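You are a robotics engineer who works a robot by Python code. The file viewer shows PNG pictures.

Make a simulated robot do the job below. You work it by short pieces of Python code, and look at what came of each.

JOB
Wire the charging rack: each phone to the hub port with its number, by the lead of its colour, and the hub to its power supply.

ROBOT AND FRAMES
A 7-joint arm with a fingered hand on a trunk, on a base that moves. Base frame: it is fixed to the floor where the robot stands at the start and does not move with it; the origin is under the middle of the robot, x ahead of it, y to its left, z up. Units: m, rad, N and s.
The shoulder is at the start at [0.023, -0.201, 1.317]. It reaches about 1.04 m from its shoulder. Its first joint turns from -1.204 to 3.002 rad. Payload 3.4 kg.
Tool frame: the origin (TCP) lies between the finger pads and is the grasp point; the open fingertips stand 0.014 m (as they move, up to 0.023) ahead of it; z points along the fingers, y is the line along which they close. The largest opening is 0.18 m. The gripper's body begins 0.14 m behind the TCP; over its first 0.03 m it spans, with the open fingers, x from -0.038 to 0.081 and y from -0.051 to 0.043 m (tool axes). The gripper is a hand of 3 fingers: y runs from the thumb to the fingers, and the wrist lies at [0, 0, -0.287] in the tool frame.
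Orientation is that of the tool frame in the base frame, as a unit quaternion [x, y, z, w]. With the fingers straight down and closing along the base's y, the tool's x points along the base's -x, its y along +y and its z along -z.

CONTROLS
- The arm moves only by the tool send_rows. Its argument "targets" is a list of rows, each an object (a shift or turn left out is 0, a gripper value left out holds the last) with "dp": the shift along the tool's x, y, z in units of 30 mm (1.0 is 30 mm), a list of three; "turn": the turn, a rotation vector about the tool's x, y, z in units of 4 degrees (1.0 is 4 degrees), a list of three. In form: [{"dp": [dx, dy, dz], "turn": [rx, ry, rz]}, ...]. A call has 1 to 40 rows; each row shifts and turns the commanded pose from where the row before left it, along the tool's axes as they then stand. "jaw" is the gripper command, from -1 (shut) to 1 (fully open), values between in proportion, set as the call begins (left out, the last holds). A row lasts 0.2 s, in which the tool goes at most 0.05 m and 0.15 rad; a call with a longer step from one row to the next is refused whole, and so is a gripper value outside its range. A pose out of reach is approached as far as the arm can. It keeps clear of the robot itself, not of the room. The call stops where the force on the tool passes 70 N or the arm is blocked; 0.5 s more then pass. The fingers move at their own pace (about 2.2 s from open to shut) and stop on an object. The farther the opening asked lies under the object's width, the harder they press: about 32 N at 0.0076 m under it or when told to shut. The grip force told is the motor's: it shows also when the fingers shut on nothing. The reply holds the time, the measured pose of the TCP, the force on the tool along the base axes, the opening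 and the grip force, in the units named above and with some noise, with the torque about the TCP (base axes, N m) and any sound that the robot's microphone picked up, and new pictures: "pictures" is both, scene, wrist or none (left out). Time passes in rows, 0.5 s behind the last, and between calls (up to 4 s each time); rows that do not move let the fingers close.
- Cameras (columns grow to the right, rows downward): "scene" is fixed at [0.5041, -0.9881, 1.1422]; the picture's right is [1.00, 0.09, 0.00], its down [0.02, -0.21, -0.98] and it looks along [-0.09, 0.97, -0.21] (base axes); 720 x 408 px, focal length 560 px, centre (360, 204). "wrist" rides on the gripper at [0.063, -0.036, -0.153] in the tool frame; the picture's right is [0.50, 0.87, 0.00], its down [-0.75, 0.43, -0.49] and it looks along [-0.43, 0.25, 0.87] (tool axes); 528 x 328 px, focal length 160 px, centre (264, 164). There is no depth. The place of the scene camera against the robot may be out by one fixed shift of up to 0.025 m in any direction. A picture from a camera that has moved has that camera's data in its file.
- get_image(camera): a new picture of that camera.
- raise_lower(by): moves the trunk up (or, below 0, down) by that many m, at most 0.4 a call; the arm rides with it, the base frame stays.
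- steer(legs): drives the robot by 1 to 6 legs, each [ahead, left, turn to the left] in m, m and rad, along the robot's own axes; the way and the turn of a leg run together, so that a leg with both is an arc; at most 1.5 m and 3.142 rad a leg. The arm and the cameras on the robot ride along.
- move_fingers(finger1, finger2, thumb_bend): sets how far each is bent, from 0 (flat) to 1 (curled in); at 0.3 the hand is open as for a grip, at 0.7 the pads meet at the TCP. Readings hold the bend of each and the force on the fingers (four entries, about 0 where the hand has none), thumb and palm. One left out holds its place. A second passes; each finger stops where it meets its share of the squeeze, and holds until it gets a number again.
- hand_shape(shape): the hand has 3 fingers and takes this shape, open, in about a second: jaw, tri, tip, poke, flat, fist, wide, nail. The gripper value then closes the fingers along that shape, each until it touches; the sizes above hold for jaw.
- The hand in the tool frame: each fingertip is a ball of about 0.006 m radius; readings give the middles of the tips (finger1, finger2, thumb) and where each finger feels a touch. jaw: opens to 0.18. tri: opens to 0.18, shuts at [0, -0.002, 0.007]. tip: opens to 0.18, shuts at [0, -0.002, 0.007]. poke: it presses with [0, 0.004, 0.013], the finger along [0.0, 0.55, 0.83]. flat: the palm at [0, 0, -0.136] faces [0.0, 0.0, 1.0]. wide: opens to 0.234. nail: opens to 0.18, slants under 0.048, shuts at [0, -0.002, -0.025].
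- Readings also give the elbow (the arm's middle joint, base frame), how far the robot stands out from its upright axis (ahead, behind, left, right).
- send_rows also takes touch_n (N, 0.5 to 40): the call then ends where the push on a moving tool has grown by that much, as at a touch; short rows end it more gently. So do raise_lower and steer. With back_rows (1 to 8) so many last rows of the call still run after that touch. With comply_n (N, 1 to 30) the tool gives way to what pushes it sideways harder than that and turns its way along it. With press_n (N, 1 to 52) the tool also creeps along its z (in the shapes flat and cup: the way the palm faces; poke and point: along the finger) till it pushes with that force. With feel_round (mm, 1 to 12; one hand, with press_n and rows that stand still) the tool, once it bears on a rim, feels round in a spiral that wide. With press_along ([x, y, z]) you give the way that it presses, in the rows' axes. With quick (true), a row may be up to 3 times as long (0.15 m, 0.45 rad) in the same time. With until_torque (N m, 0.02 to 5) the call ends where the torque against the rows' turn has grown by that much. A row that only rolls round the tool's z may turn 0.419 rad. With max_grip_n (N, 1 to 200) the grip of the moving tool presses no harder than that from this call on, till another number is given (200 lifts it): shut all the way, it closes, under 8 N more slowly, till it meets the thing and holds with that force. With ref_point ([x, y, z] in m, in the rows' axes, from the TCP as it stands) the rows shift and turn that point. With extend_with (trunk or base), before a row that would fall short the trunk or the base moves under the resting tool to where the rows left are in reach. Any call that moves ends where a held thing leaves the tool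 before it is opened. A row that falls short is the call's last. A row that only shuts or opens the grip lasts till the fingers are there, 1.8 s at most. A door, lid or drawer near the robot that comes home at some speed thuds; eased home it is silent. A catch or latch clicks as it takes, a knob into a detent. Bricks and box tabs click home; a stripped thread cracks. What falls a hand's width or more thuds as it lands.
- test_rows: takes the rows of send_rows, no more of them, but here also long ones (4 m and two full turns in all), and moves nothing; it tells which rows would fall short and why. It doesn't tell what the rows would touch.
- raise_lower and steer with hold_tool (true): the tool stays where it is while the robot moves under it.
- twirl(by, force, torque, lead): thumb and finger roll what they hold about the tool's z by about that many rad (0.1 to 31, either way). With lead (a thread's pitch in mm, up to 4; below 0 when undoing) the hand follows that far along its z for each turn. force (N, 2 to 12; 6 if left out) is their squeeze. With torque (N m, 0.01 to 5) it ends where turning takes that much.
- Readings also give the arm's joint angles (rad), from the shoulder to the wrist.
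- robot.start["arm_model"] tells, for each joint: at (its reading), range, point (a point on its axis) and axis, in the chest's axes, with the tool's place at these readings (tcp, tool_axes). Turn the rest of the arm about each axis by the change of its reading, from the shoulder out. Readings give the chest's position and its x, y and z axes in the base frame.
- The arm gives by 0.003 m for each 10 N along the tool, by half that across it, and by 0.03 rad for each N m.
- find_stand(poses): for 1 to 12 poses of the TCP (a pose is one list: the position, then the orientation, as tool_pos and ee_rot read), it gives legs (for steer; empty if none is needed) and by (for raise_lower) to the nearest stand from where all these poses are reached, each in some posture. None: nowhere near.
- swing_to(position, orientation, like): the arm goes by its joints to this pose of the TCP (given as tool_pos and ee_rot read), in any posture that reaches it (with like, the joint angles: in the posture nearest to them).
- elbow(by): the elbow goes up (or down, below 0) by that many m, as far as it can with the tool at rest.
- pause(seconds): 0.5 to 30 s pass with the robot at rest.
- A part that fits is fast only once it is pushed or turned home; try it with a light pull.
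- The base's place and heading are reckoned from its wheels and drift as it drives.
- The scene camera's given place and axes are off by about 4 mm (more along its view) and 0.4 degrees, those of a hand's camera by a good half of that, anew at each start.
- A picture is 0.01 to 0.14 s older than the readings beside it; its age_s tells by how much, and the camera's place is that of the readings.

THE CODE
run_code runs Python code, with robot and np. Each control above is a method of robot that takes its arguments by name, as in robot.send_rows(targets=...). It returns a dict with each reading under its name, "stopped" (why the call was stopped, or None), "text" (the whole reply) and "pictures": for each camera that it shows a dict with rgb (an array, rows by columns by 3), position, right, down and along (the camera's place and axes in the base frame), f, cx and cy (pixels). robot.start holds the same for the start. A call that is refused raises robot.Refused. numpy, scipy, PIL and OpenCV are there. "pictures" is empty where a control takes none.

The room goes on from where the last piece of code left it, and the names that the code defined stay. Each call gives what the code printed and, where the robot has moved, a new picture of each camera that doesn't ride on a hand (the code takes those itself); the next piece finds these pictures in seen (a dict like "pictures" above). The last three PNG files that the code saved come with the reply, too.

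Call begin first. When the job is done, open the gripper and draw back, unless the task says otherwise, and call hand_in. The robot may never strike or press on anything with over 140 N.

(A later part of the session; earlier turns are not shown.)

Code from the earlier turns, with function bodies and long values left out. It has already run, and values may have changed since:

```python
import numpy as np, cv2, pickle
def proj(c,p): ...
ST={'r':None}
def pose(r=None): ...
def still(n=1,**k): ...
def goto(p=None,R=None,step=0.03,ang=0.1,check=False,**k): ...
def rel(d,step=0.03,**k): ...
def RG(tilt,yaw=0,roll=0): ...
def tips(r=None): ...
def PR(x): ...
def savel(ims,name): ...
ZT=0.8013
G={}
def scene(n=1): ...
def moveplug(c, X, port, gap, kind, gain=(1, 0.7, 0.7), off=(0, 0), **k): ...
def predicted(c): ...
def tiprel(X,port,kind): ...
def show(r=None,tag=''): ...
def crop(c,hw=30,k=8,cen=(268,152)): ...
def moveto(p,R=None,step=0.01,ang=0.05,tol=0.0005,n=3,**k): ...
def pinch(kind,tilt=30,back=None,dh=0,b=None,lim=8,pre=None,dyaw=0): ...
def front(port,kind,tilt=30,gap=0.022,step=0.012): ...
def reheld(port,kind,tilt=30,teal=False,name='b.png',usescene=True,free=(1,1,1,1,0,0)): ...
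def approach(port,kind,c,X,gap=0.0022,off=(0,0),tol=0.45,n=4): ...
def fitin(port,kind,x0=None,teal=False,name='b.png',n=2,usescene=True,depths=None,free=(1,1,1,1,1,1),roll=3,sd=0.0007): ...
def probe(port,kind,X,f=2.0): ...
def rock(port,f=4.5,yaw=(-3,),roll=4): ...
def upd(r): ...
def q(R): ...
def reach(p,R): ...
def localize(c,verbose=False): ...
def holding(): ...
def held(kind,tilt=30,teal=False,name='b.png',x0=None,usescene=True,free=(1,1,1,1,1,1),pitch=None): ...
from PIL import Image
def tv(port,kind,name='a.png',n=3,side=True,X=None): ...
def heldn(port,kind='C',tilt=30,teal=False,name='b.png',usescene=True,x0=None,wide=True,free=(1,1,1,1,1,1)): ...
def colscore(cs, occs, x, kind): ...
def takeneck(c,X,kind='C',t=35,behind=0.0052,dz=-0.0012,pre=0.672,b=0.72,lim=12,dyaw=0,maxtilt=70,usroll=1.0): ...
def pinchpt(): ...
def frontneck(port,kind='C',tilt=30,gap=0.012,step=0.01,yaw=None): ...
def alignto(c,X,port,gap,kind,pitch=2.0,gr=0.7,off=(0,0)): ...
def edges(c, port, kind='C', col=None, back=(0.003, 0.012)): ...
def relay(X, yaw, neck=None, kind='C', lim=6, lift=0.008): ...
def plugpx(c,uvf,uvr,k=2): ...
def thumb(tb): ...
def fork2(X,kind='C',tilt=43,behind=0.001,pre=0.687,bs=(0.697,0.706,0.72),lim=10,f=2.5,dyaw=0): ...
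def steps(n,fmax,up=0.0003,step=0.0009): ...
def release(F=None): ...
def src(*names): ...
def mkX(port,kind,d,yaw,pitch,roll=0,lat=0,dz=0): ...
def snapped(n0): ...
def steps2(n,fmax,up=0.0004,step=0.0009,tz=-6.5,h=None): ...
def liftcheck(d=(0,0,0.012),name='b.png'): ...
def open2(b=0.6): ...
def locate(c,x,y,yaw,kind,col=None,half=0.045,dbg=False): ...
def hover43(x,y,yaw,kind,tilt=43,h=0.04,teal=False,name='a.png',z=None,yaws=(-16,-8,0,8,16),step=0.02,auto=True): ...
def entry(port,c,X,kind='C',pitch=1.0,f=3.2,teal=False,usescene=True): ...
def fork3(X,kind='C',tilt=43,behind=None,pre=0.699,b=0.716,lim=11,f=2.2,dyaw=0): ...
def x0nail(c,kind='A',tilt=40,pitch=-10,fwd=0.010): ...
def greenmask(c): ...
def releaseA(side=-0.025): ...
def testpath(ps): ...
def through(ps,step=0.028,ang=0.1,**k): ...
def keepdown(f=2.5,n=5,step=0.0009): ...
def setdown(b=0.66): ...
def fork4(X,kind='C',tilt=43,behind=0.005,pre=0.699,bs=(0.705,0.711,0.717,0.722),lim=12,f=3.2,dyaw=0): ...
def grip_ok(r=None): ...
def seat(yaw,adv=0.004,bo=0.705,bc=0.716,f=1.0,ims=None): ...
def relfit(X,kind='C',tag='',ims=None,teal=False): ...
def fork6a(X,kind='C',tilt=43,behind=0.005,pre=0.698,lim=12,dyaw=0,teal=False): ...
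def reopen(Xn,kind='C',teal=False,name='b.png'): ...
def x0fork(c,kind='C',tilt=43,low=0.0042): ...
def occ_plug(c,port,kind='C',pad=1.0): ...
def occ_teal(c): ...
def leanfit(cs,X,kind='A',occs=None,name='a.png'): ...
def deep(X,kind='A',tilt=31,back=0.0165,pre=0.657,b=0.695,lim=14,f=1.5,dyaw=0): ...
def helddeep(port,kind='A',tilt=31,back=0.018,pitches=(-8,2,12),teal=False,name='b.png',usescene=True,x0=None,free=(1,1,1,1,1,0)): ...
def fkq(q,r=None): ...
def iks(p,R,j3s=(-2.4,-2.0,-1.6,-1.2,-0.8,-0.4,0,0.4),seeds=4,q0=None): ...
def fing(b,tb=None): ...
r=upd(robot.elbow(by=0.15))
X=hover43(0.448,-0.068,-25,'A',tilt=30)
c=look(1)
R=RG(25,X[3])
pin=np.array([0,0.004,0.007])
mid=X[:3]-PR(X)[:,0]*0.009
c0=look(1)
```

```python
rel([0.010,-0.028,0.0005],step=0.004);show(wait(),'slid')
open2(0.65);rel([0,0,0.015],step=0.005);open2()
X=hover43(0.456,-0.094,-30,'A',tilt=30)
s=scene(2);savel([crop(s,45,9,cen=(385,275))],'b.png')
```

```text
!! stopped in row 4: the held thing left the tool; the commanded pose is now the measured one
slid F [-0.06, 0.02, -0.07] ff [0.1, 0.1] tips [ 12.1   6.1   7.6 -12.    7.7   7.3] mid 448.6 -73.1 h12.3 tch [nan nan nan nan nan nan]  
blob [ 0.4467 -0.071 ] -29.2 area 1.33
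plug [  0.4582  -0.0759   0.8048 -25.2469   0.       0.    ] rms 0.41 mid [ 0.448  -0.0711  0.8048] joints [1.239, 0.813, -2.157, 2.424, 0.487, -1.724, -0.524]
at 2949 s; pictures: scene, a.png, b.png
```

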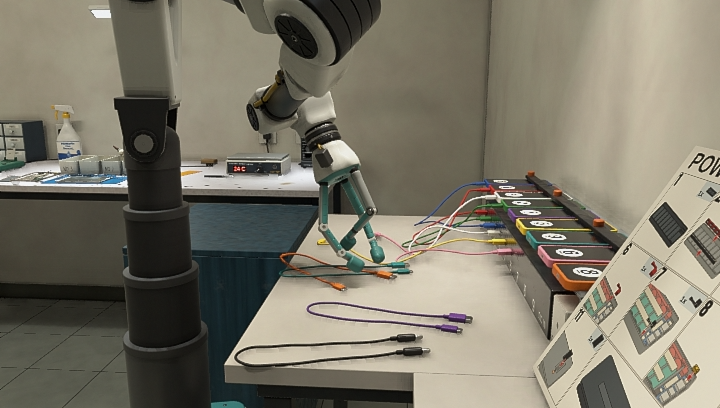

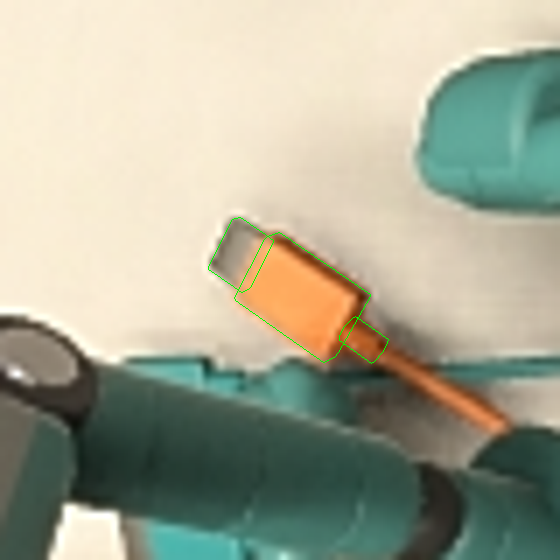

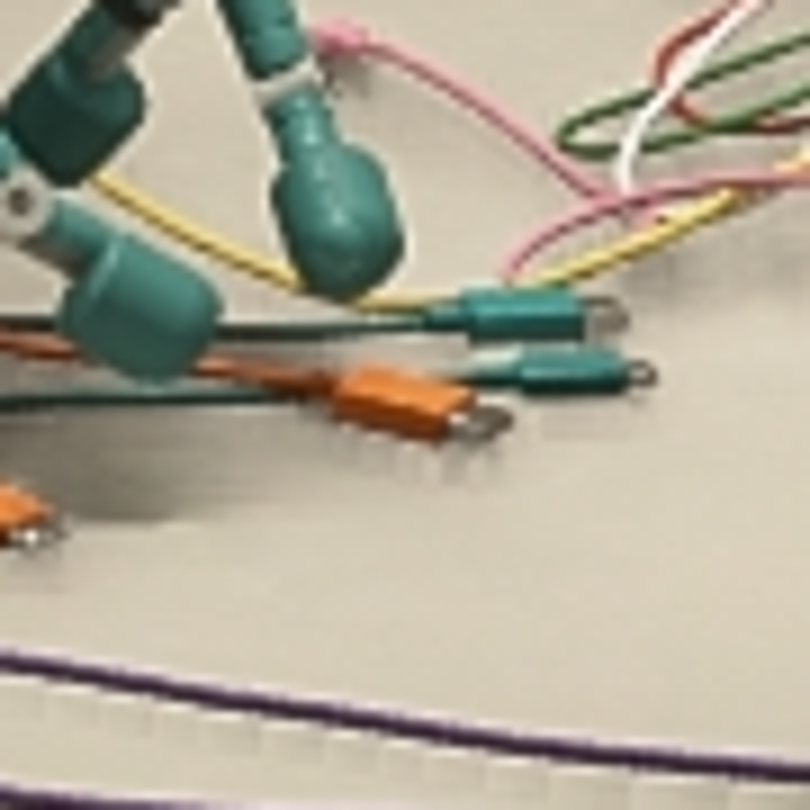

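```python
def goto_all(p,R,step=0.004,n=5,**k):
    for i in range(n):
        goto(p,R,step=step,**k)
        if not ST['r']['stopped'] or 'left the tool' not in ST['r']['stopped']: break
def slide(X,kind,d,b=0.655,back=0.010,gap=0.0007,tilt=25,dyaw=0):
    R=RG(tilt,X[3]);pin=np.array([0,0.005,0.007]);mid=X[:3]-PR(X)[:,0]*back;mid[2]=ZT+0.024
    goto(mid-R@pin,R,step=0.008,ang=0.05);open2(b);still(1)
    moveto(mid-R@pin,R,step=0.004,tol=0.0007,n=2)
    rel([0,0,-0.017],step=0.001,touch_n=0.9);show(wait(),'touch')
    F=max(0,ST['r']['mean force'][2]);p=pose()[0]+[0,0,gap+0.0002*F]
    goto_all(p,R);goto_all(p+np.r_[d,0],RG(tilt,X[3]+dyaw));show(wait(),'slid')
    rel([0,0,0.015],step=0.005);open2()
slide(X,'A',[0.006,-0.028])
X=hover43(0.452,-0.093,-30,'A',tilt=30)
```

```text
touch F [0.47, -0.07, 0.92] ff [0.1, 0.0] tips [ 14.9  10.    7.3 -15.4   7.6   6.8] mid 444.7 -69.1 h7.1 tch [nan nan nan nan nan nan]  
slid F [-0.21, -0.57, 0.12] ff [0.1, 0.0] tips [ 14.9  10.    7.3 -14.5   9.6   6.8] mid 450.7 -97.1 h7.3 tch [nan nan nan nan nan nan]  
blob [ 0.4383 -0.0822] -38.8 area 1.30
plug [  0.4484  -0.0892   0.8048 -37.2547   0.       0.    ] rms 0.35 mid [ 0.4394 -0.0824  0.8048] joints [1.225, 0.813, -2.152, 2.433, 0.478, -1.737, -0.525]
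at 2964 s; pictures: scene, a.png
```

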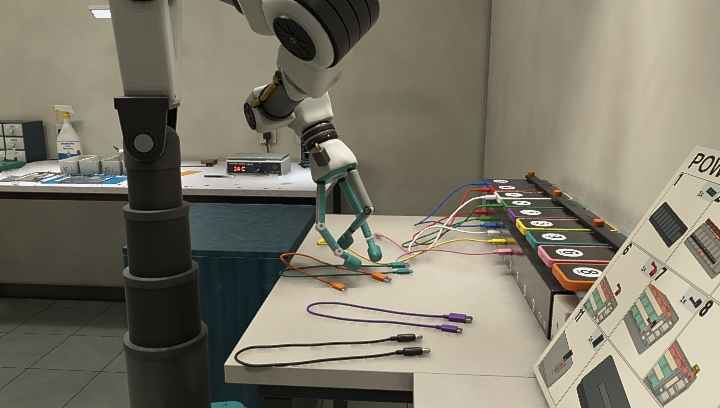

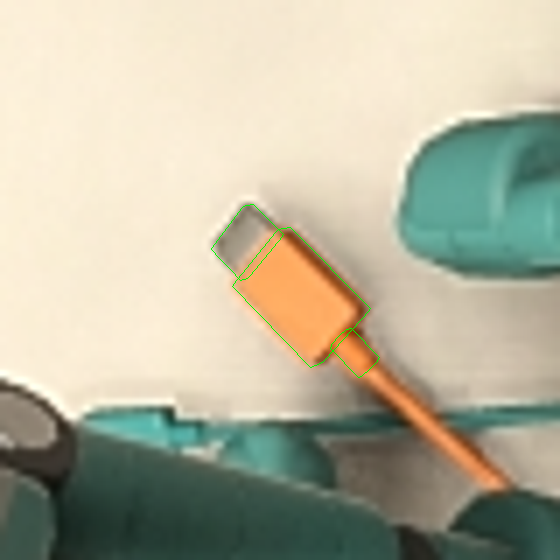

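```python
pinch('A',tilt=30,back=0.0135,dh=-0.0018,lim=10,pre=0.657);holding()
liftcheck((0.004,-0.003,0.012))
```

```text
err [ 0.8  1.  -0.2]
pre F [-1.03, 0.33, -0.22] ff [0.0, 0.0] tips [ 16.3   8.2   6.8 -15.6   8.7   6.8] mid 435.0 -79.3 h9.3 tch [nan nan nan nan nan nan]  
closed F [-0.12, 0.94, 3.69] ff [4.1, 6.6] tips [  9.4   4.1   6.2 -10.9   4.9   8.8] mid 438.1 -81.4 h11.9 tch [ 3.  3. -5.  0. -2. -5.]  
lift F [-0.19, 0.3, 0.07] ff [3.4, 4.4] tips [  5.7   5.6   7.3 -13.9   7.3  10. ] mid 443.9 -81.1 h20.4 tch [ 2.  2. -6. -1. -2. -7.]
at 2973 s; pictures: scene, b.png
```

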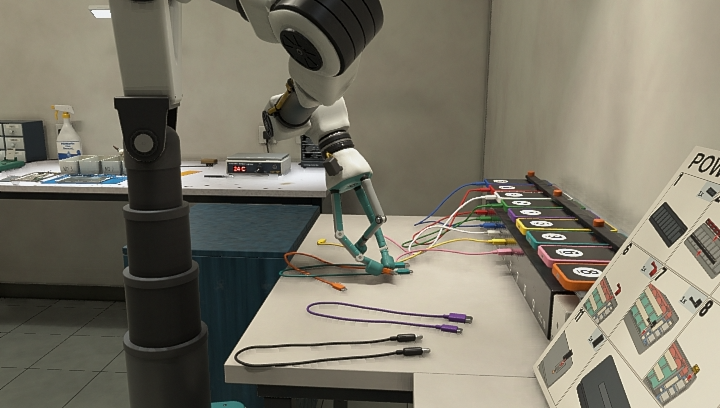

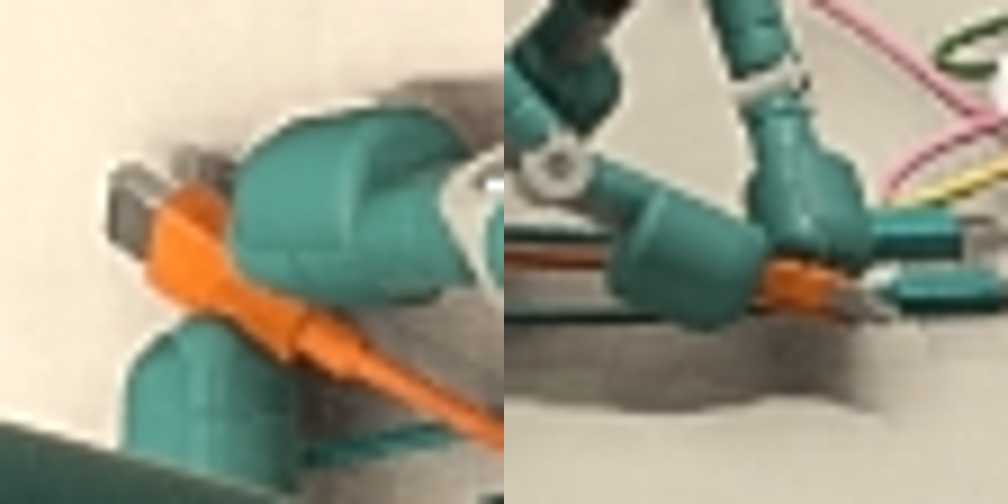

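```python
r=through([([0.47,-0.10,ZT+0.04],RG(30,-32)),([0.54,-0.135,ZT+0.05],RG(30,-15))],step=0.018,ang=0.08)
show(wait(),'carry');holding()
front('p8','A');holding()
c=localize(look(2));c,X=held('A',tilt=30,x0=x0nail(c,tilt=30));print(tiprel(X,'p8','A'))
```

```text
rows 7
carry F [-0.14, -0.23, -0.09] ff [3.5, 4.4] tips [  5.7   5.6   7.3 -13.9   7.3  10. ] mid 540.4 -131.6 h40.6 tch [ 1.  3. -6.  1. -2. -6.]  
front F [0.12, -0.26, -0.12] ff [3.5, 4.4] tips [  4.8   5.    6.  -13.7   7.1  10.2] mid 624.3 -141.1 h46.5 tch [ 1.  1. -8.  0. -2. -9.]  
held [  0.6391  -0.1388   0.8421   4.5012  -0.3017 -23.1487] rel ang [  3.1  -0.2 -23.2] guess [ -0.9   0.  -10.6] rms 0.93 pinch in plug [-14.6  -2.9   5.9]
[-18.659    9.3889   1.2169]
at 2978 s; pictures: scene, b.png
```

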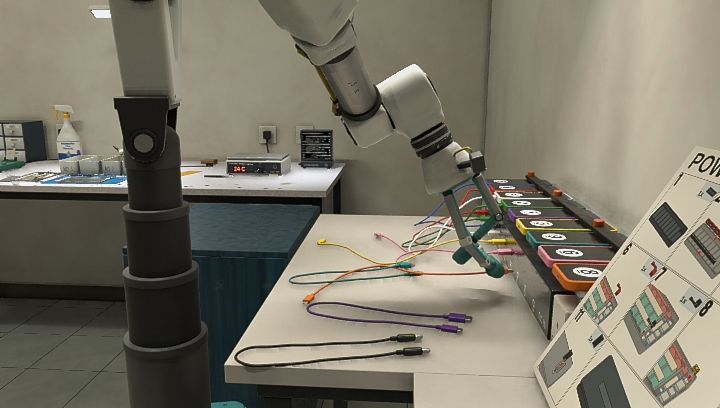

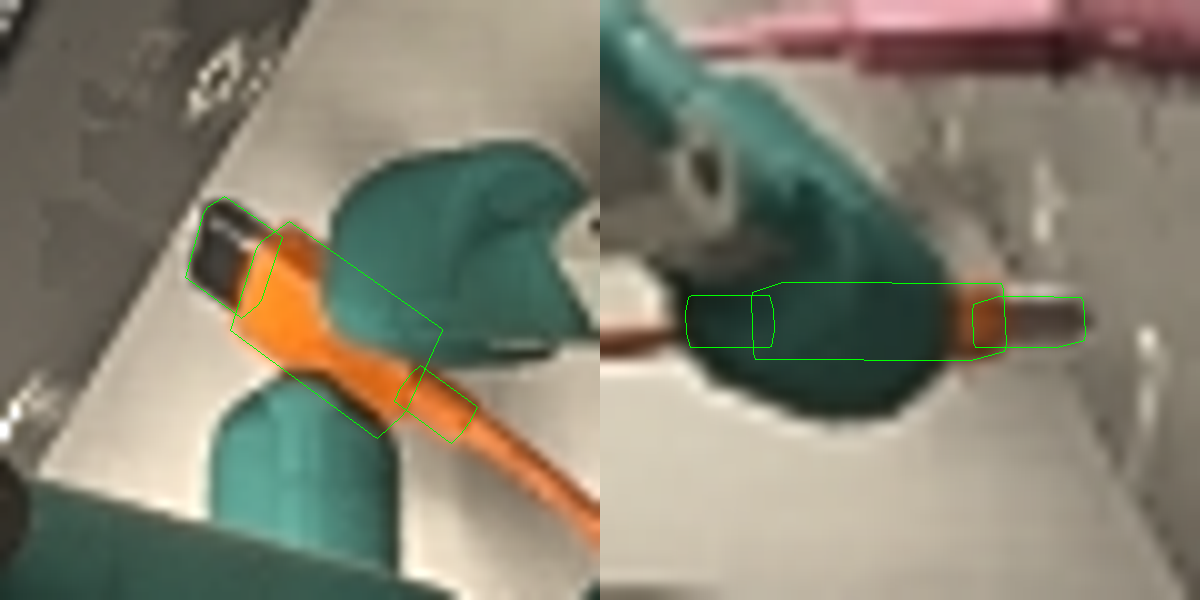

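```python
rel([-0.04,-0.004,-0.012],step=0.012);setdown(b=0.655)
X=hover43(0.588,-0.145,3,'A',tilt=30)
c=look(1);Image.fromarray(c['rgb'].astype('uint8')).resize((1056,656)).save('b.png')
```

```text
blob [ 0.5936 -0.1557] -6.0 area 1.30
plug [ 0.6056 -0.1568  0.8048 -7.688   0.      0.    ] rms 0.36 mid [ 0.5944 -0.1553  0.8048] joints [1.367, 1.216, -2.166, 2.238, 0.335, -1.04, -1.4]
at 2986 s; pictures: scene, a.png, b.png
```

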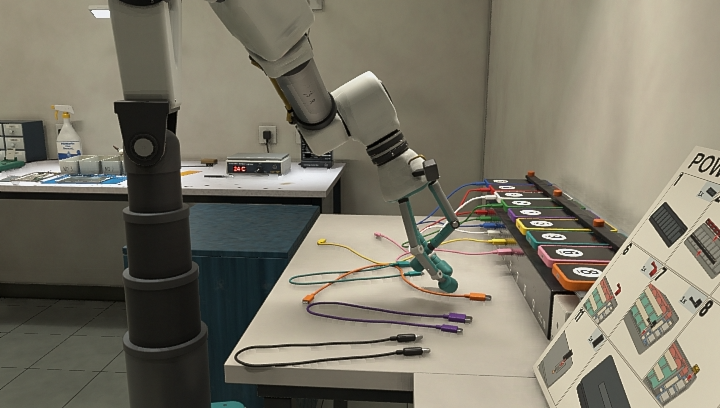

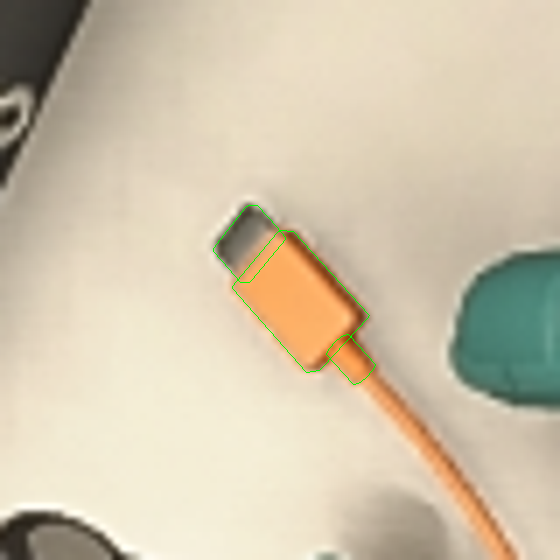

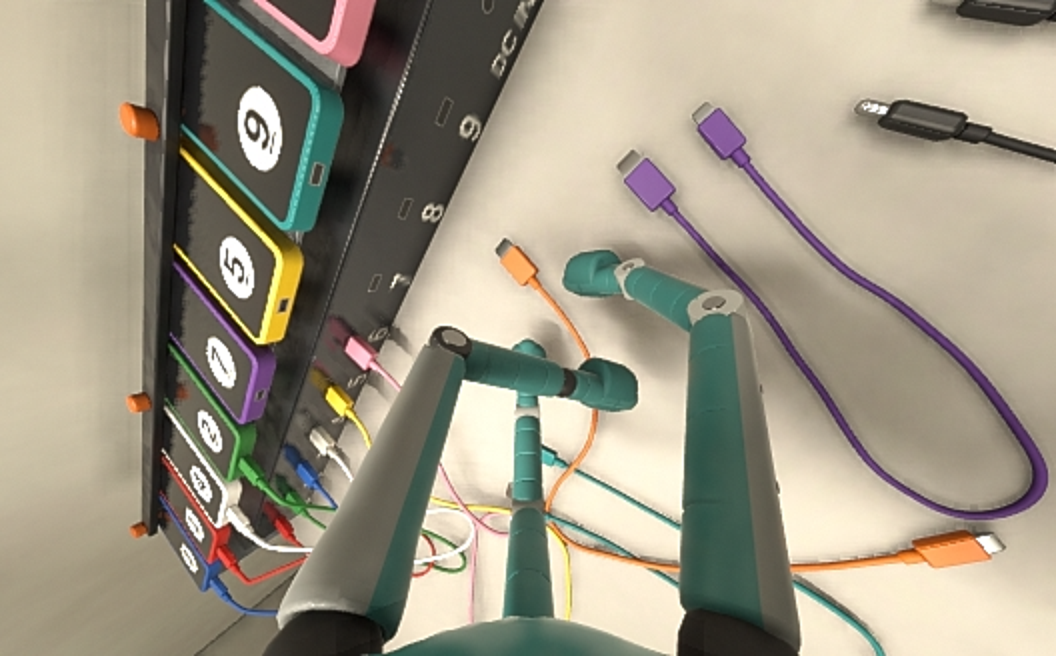

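```python
pinch('A',tilt=30,back=0.0135,dh=-0.0018,lim=10,pre=0.657);holding()
rel([0,0,0.012],step=0.004);show(wait(),'lift');holding()
front('p8','A');holding()
c=localize(look(2));c,X=held('A',tilt=30,x0=x0nail(c,tilt=30));print(tiprel(X,'p8','A'))
```

```text
err [-0.4 -0.  -1. ]
pre F [0.01, -0.27, -0.28] ff [0.0, 0.0] tips [ 16.1   8.6   6.5 -15.    8.8   7.5] mid 589.7 -155.5 h8.3 tch [nan nan nan nan nan nan]  
closed F [-0.8, 0.08, 1.64] ff [5.2, 4.8] tips [ 12.2   6.6   9.5 -10.9   5.1   9. ] mid 591.7 -156.4 h8.4 tch [ 1.  4. -1.  0. -3. -2.]  
lift F [0.02, 0.05, -0.02] ff [4.5, 5.0] tips [  9.7   6.9   8.8 -10.1   7.5   8.6] mid 590.9 -153.8 h20.6 tch [ 2.  2. -1.  1. -3. -7.]  
front F [-0.23, 0.18, -0.37] ff [4.4, 4.9] tips [  9.7   6.9   8.8 -10.1   7.5   8.6] mid 622.9 -147.5 h44.9 tch [ 1.  3. -1.  2. -2. -8.]  
held [  0.6404  -0.147    0.8409   3.4585   3.5883 -13.2282] rel ang [  2.5   3.7 -13.3] guess [ 2.   0.  -0.3] rms 0.91 pinch in plug [-16.4  -1.    4.7]
[-17.5112   1.022   -0.4893]
at 2998 s; pictures: scene, b.png
```

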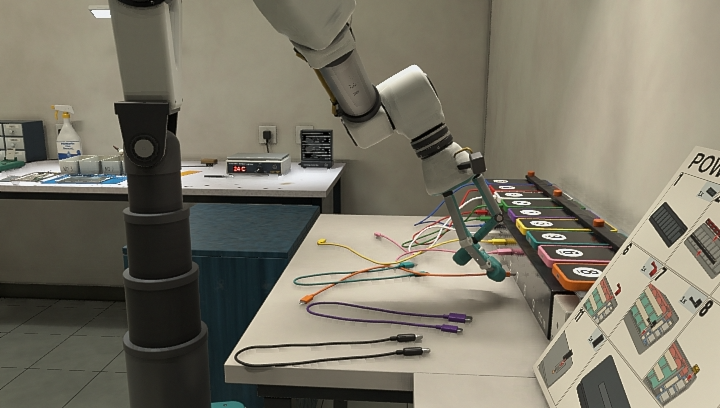

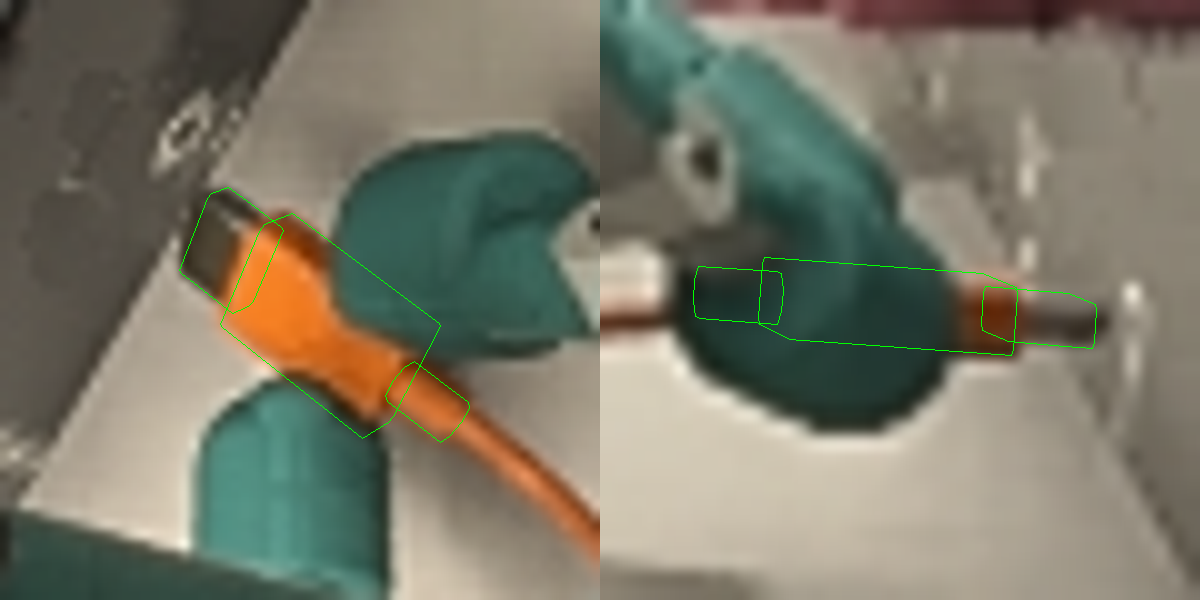

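```python
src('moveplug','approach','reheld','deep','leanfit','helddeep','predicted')
s=scene(4);c=localize(look(4));uv=proj(s,X[:3][None])[0]
savel([crop(c,28,11),crop(s,22,14,cen=(int(uv[0]),int(uv[1])))],'a.png');show(wait(),'now')
```

```text
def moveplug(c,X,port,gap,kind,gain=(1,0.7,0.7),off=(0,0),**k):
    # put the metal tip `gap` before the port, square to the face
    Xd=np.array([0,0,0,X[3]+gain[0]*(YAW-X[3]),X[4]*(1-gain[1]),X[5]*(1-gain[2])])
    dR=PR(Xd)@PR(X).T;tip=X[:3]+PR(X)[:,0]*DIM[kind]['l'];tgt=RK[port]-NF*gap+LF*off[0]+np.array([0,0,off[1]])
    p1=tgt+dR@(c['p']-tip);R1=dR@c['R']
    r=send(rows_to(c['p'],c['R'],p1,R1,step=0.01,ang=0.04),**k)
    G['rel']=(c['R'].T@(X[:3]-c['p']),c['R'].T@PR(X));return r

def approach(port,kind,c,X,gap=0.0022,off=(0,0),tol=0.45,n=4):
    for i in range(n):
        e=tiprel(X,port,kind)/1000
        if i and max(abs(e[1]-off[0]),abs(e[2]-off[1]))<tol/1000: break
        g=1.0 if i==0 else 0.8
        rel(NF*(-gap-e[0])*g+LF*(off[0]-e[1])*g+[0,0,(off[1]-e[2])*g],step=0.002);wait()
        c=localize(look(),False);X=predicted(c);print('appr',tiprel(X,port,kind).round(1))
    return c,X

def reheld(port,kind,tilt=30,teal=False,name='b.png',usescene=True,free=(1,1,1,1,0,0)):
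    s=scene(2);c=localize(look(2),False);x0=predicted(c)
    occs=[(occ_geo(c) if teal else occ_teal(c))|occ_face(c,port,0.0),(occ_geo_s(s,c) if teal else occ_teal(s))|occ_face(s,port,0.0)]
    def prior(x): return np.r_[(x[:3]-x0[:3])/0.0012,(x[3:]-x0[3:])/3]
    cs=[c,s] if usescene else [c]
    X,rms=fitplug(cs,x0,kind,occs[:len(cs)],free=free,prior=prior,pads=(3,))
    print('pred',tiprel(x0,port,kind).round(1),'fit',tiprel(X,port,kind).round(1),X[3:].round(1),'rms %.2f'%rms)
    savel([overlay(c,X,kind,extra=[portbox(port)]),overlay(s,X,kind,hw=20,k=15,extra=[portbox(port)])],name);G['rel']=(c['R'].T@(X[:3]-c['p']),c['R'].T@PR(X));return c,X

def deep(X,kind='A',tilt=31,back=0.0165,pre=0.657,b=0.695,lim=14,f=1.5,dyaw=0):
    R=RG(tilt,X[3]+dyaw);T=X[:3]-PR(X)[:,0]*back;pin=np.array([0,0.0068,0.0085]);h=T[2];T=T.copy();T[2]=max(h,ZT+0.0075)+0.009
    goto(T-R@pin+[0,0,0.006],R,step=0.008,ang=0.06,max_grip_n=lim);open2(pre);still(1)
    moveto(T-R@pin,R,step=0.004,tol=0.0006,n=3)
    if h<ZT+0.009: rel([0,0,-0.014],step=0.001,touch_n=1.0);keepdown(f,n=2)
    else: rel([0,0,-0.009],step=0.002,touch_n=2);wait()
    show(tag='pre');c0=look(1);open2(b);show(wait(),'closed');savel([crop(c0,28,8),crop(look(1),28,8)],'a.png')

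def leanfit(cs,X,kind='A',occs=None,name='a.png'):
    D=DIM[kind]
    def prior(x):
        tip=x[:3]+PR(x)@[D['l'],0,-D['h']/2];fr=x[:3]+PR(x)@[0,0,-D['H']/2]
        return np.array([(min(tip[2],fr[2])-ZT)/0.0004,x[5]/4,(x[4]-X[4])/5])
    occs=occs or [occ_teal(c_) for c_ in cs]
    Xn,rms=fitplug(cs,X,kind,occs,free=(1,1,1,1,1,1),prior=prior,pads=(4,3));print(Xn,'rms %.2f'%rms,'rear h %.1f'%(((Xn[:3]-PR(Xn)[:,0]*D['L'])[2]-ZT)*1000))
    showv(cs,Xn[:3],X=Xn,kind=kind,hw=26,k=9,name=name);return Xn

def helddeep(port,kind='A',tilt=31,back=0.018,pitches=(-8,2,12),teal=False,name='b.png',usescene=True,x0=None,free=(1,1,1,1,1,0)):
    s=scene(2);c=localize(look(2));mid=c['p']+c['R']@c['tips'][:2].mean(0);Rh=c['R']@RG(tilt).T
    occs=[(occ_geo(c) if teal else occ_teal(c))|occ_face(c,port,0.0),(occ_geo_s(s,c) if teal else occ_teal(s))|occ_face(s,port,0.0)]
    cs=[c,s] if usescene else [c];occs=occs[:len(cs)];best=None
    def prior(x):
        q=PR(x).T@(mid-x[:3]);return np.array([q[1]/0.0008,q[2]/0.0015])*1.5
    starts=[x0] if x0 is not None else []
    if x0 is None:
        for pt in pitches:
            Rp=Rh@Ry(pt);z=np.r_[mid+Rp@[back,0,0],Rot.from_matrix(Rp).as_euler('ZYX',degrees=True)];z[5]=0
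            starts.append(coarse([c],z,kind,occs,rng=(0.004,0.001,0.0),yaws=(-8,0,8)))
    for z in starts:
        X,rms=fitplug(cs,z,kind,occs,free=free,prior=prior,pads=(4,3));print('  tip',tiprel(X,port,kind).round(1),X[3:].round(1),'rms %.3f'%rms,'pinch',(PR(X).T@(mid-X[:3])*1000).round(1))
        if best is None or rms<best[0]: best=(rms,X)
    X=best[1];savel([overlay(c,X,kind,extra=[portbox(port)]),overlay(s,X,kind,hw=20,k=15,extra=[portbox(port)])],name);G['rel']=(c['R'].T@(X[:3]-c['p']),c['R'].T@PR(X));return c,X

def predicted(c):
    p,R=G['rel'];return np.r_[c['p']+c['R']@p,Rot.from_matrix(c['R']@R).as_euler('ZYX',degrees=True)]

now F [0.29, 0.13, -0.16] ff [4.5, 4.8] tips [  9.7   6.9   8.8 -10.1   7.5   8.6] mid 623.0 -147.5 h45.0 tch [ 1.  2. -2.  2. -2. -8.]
at 2999 s; pictures: scene, a.png
```

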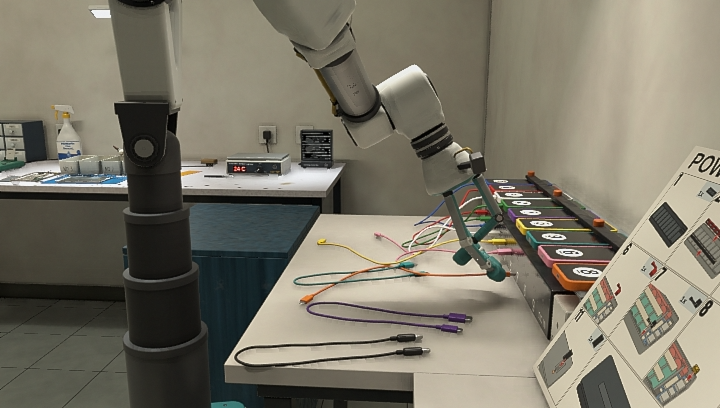

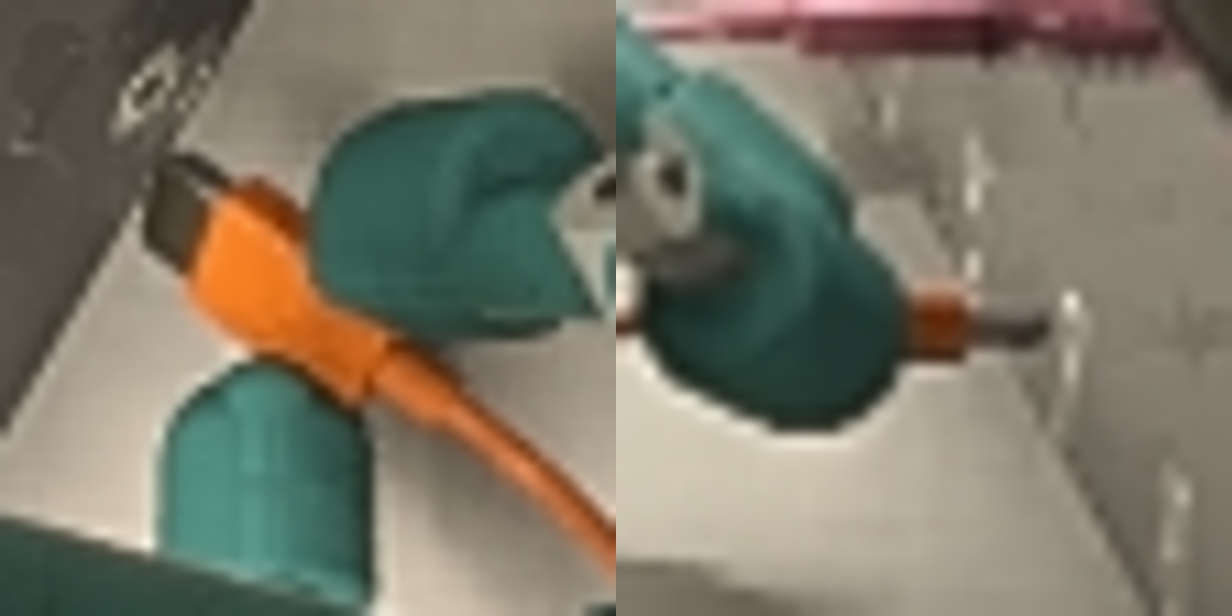

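```python
x0=X.copy();x0[5]=-17
c,X=held('A',tilt=30,x0=x0,free=(1,1,1,1,1,0),name='a.png')
moveplug(c,X,'p8',0.009,'A',gain=(1,1,1));show(wait(),'rolled');holding()
c,X=reheld('p8','A',free=(1,1,1,1,1,1))
```

```text
held [  0.6417  -0.1467   0.8406   2.9069   1.8976 -17.    ] rel ang [  2.   2. -17.] guess [ 2.   0.  -0.3] rms 0.99 pinch in plug [-17.6  -1.9   5.3]
rolled F [-0.06, 0.15, -0.28] ff [4.5, 4.6] tips [  9.7   6.9   8.8 -10.1   7.5   8.6] mid 630.8 -149.7 h43.7 tch [ 2.  3. -2.  2.  0. -8.]  
pred [-9.1  0.2 -0.1] fit [-9.2  0.3 -0.1] [ 1.5 -0.5  0.2] rms 0.74
at 3001 s; pictures: scene, a.png, b.png
```

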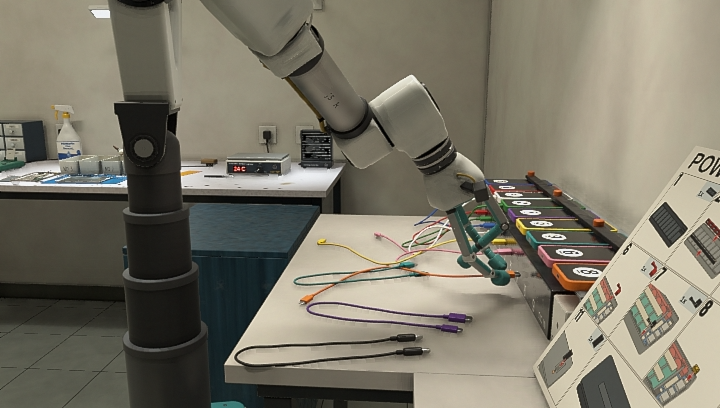

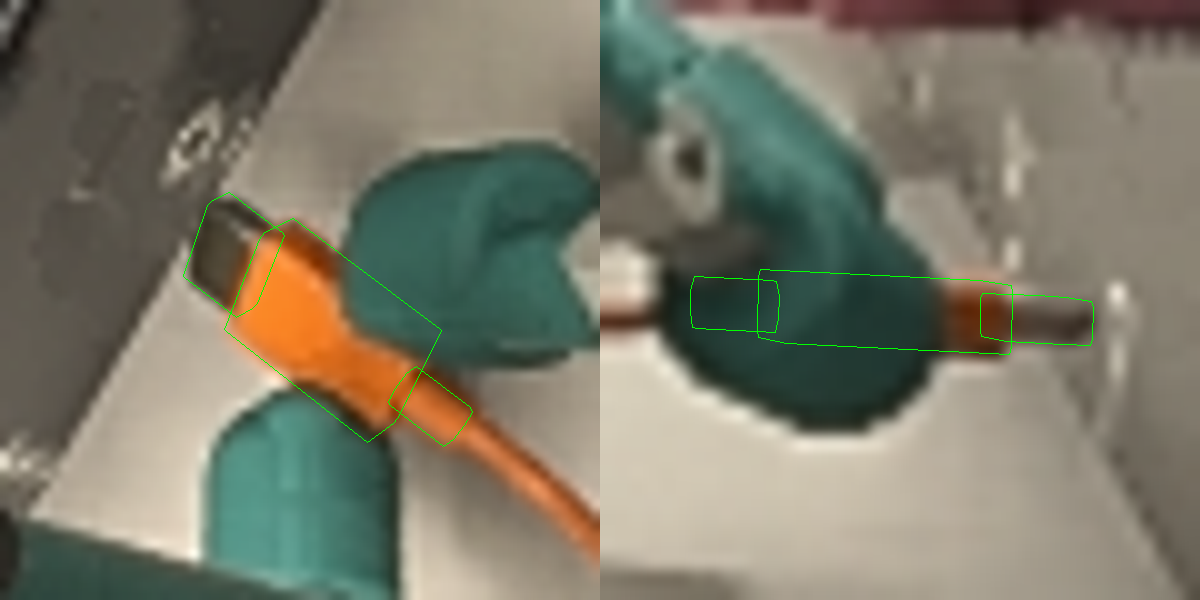

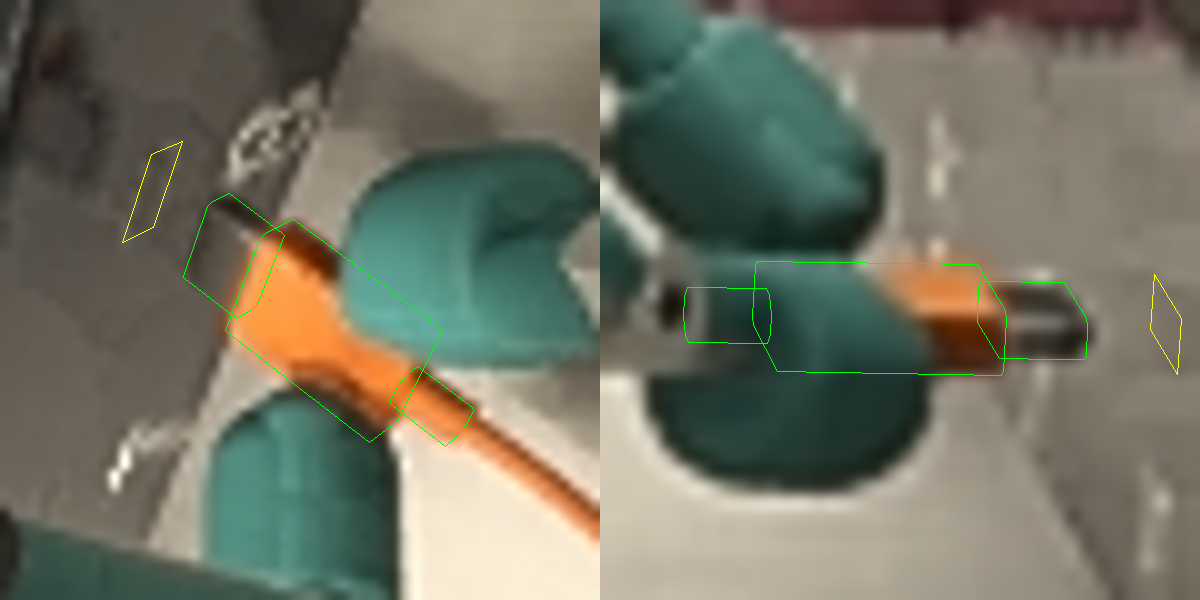

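```python
c,X=approach('p8','A',c,X,tol=0.6)
probe('p8','A',X,2.0)
c=localize(look(),False);Xp=predicted(c);print('pred',tiprel(Xp,'p8','A'))
c,X=fitin('p8','A',Xp-[0.001,0,0,0,0,0],sd=0.0015)
c_=tv('p8','A')
```

```text
appr [-2.2  0.4  0.5]
touch F [-1.72, -0.48, 0.0] ff [4.8, 4.7] tips [  9.7   6.9   8.8 -10.1   7.5   8.6] mid 642.4 -150.4 h44.7 tch [ 1.  3. -4.  1.  0. -9.]  
pred [ 1.3412 -0.0648 -0.1309]
fit [ 1.  -1.9  0.8] rms 0.73 tip [ 0.4 -0.1  0.2]
at 3006 s; pictures: scene, b.png, a.png
```

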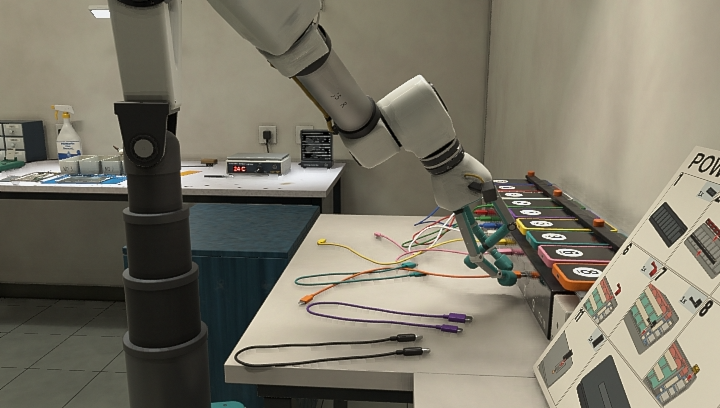

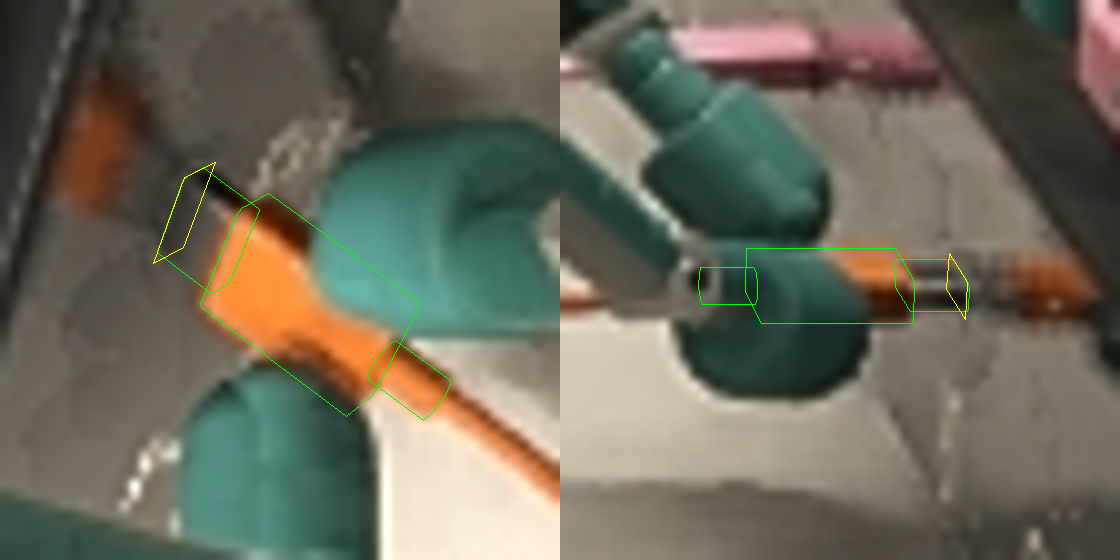

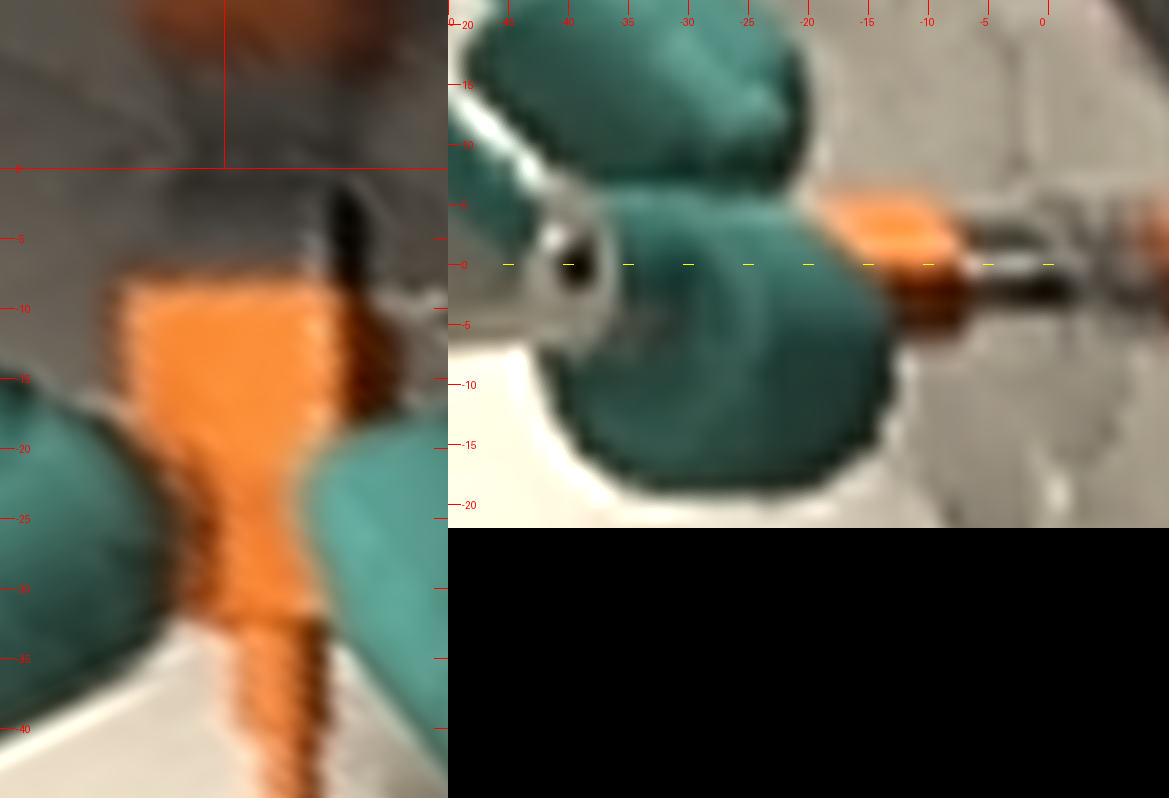

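```python
rock('p8',f=2.0,yaw=(-2,),roll=5)
c=localize(look(),False);Xp=predicted(c);print('pred',tiprel(Xp,'p8','A'))
c,X=fitin('p8','A',Xp-[0.001,0,0,0,0,0],sd=0.0015)
c_=tv('p8','A')
```

```text
rock F [-2.37, 0.02, -0.13] ff [4.7, 4.8] tips [ 9.2  6.4  9.  -9.9  8.3  8.3] mid 641.9 -149.7 h45.6 tch [-0.  4. -2.  1.  0. -8.]  
pred [ 2.7475 -0.2645  0.2009]
fit [-0.8 -2.2 -0.4] rms 0.78 tip [1.4 0.2 0.2]
at 3010 s; pictures: scene, b.png, a.png
```

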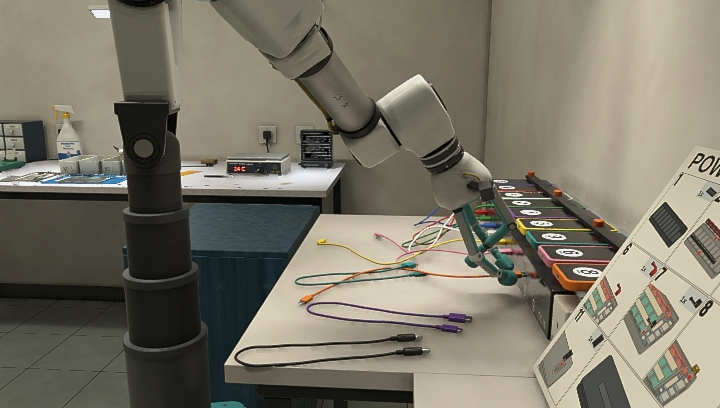

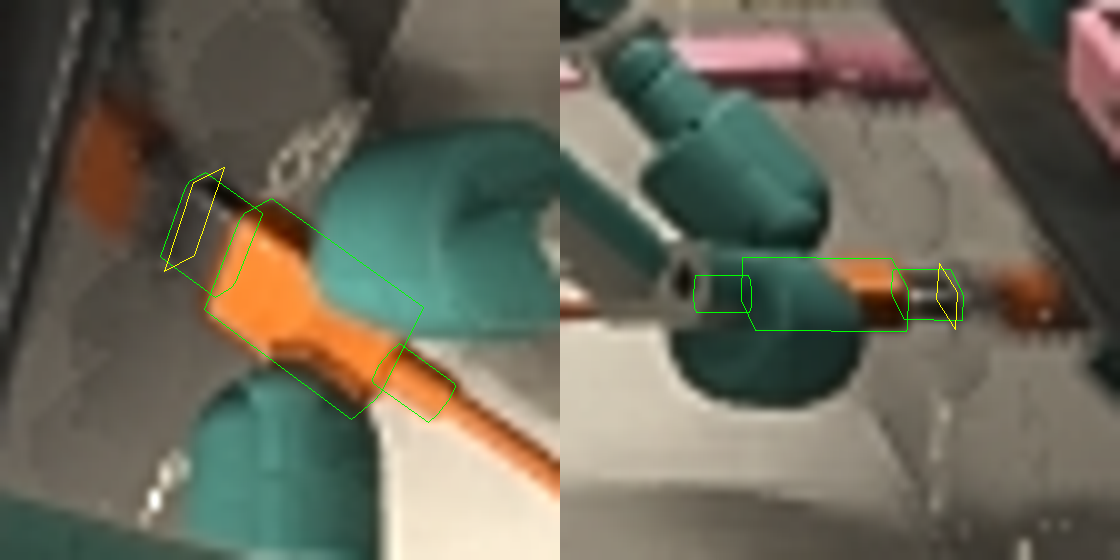

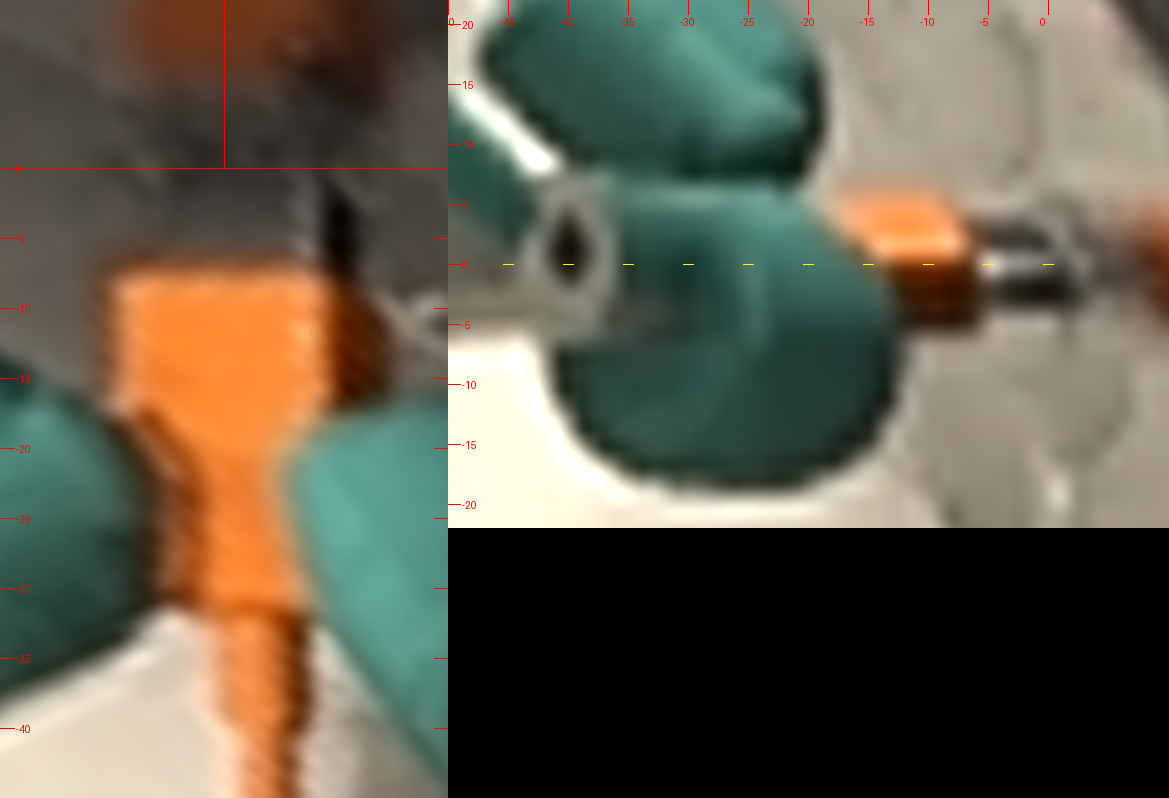

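```python
rock('p8',f=2.8,yaw=(2,),roll=5)
c=localize(look(),False);Xp=predicted(c);print('pred',tiprel(Xp,'p8','A'))
c,X=fitin('p8','A',mkX('p8','A',0.002,1,-2),sd=0.0015)
c_=tv('p8','A')
```

```text
rock F [-1.6, -0.32, -0.18] ff [4.5, 5.0] tips [10.1  6.6  8.6 -9.9  8.3  8.3] mid 643.4 -149.7 h43.9 tch [ 0.  5. -2.  1.  1. -9.]  
pred [ 4.0668  0.3442 -0.2512]
fit [ 0.9 -4.2  1.2] rms 0.84 tip [1.6 0.3 0.5]
at 3013 s; pictures: scene, b.png, a.png
```

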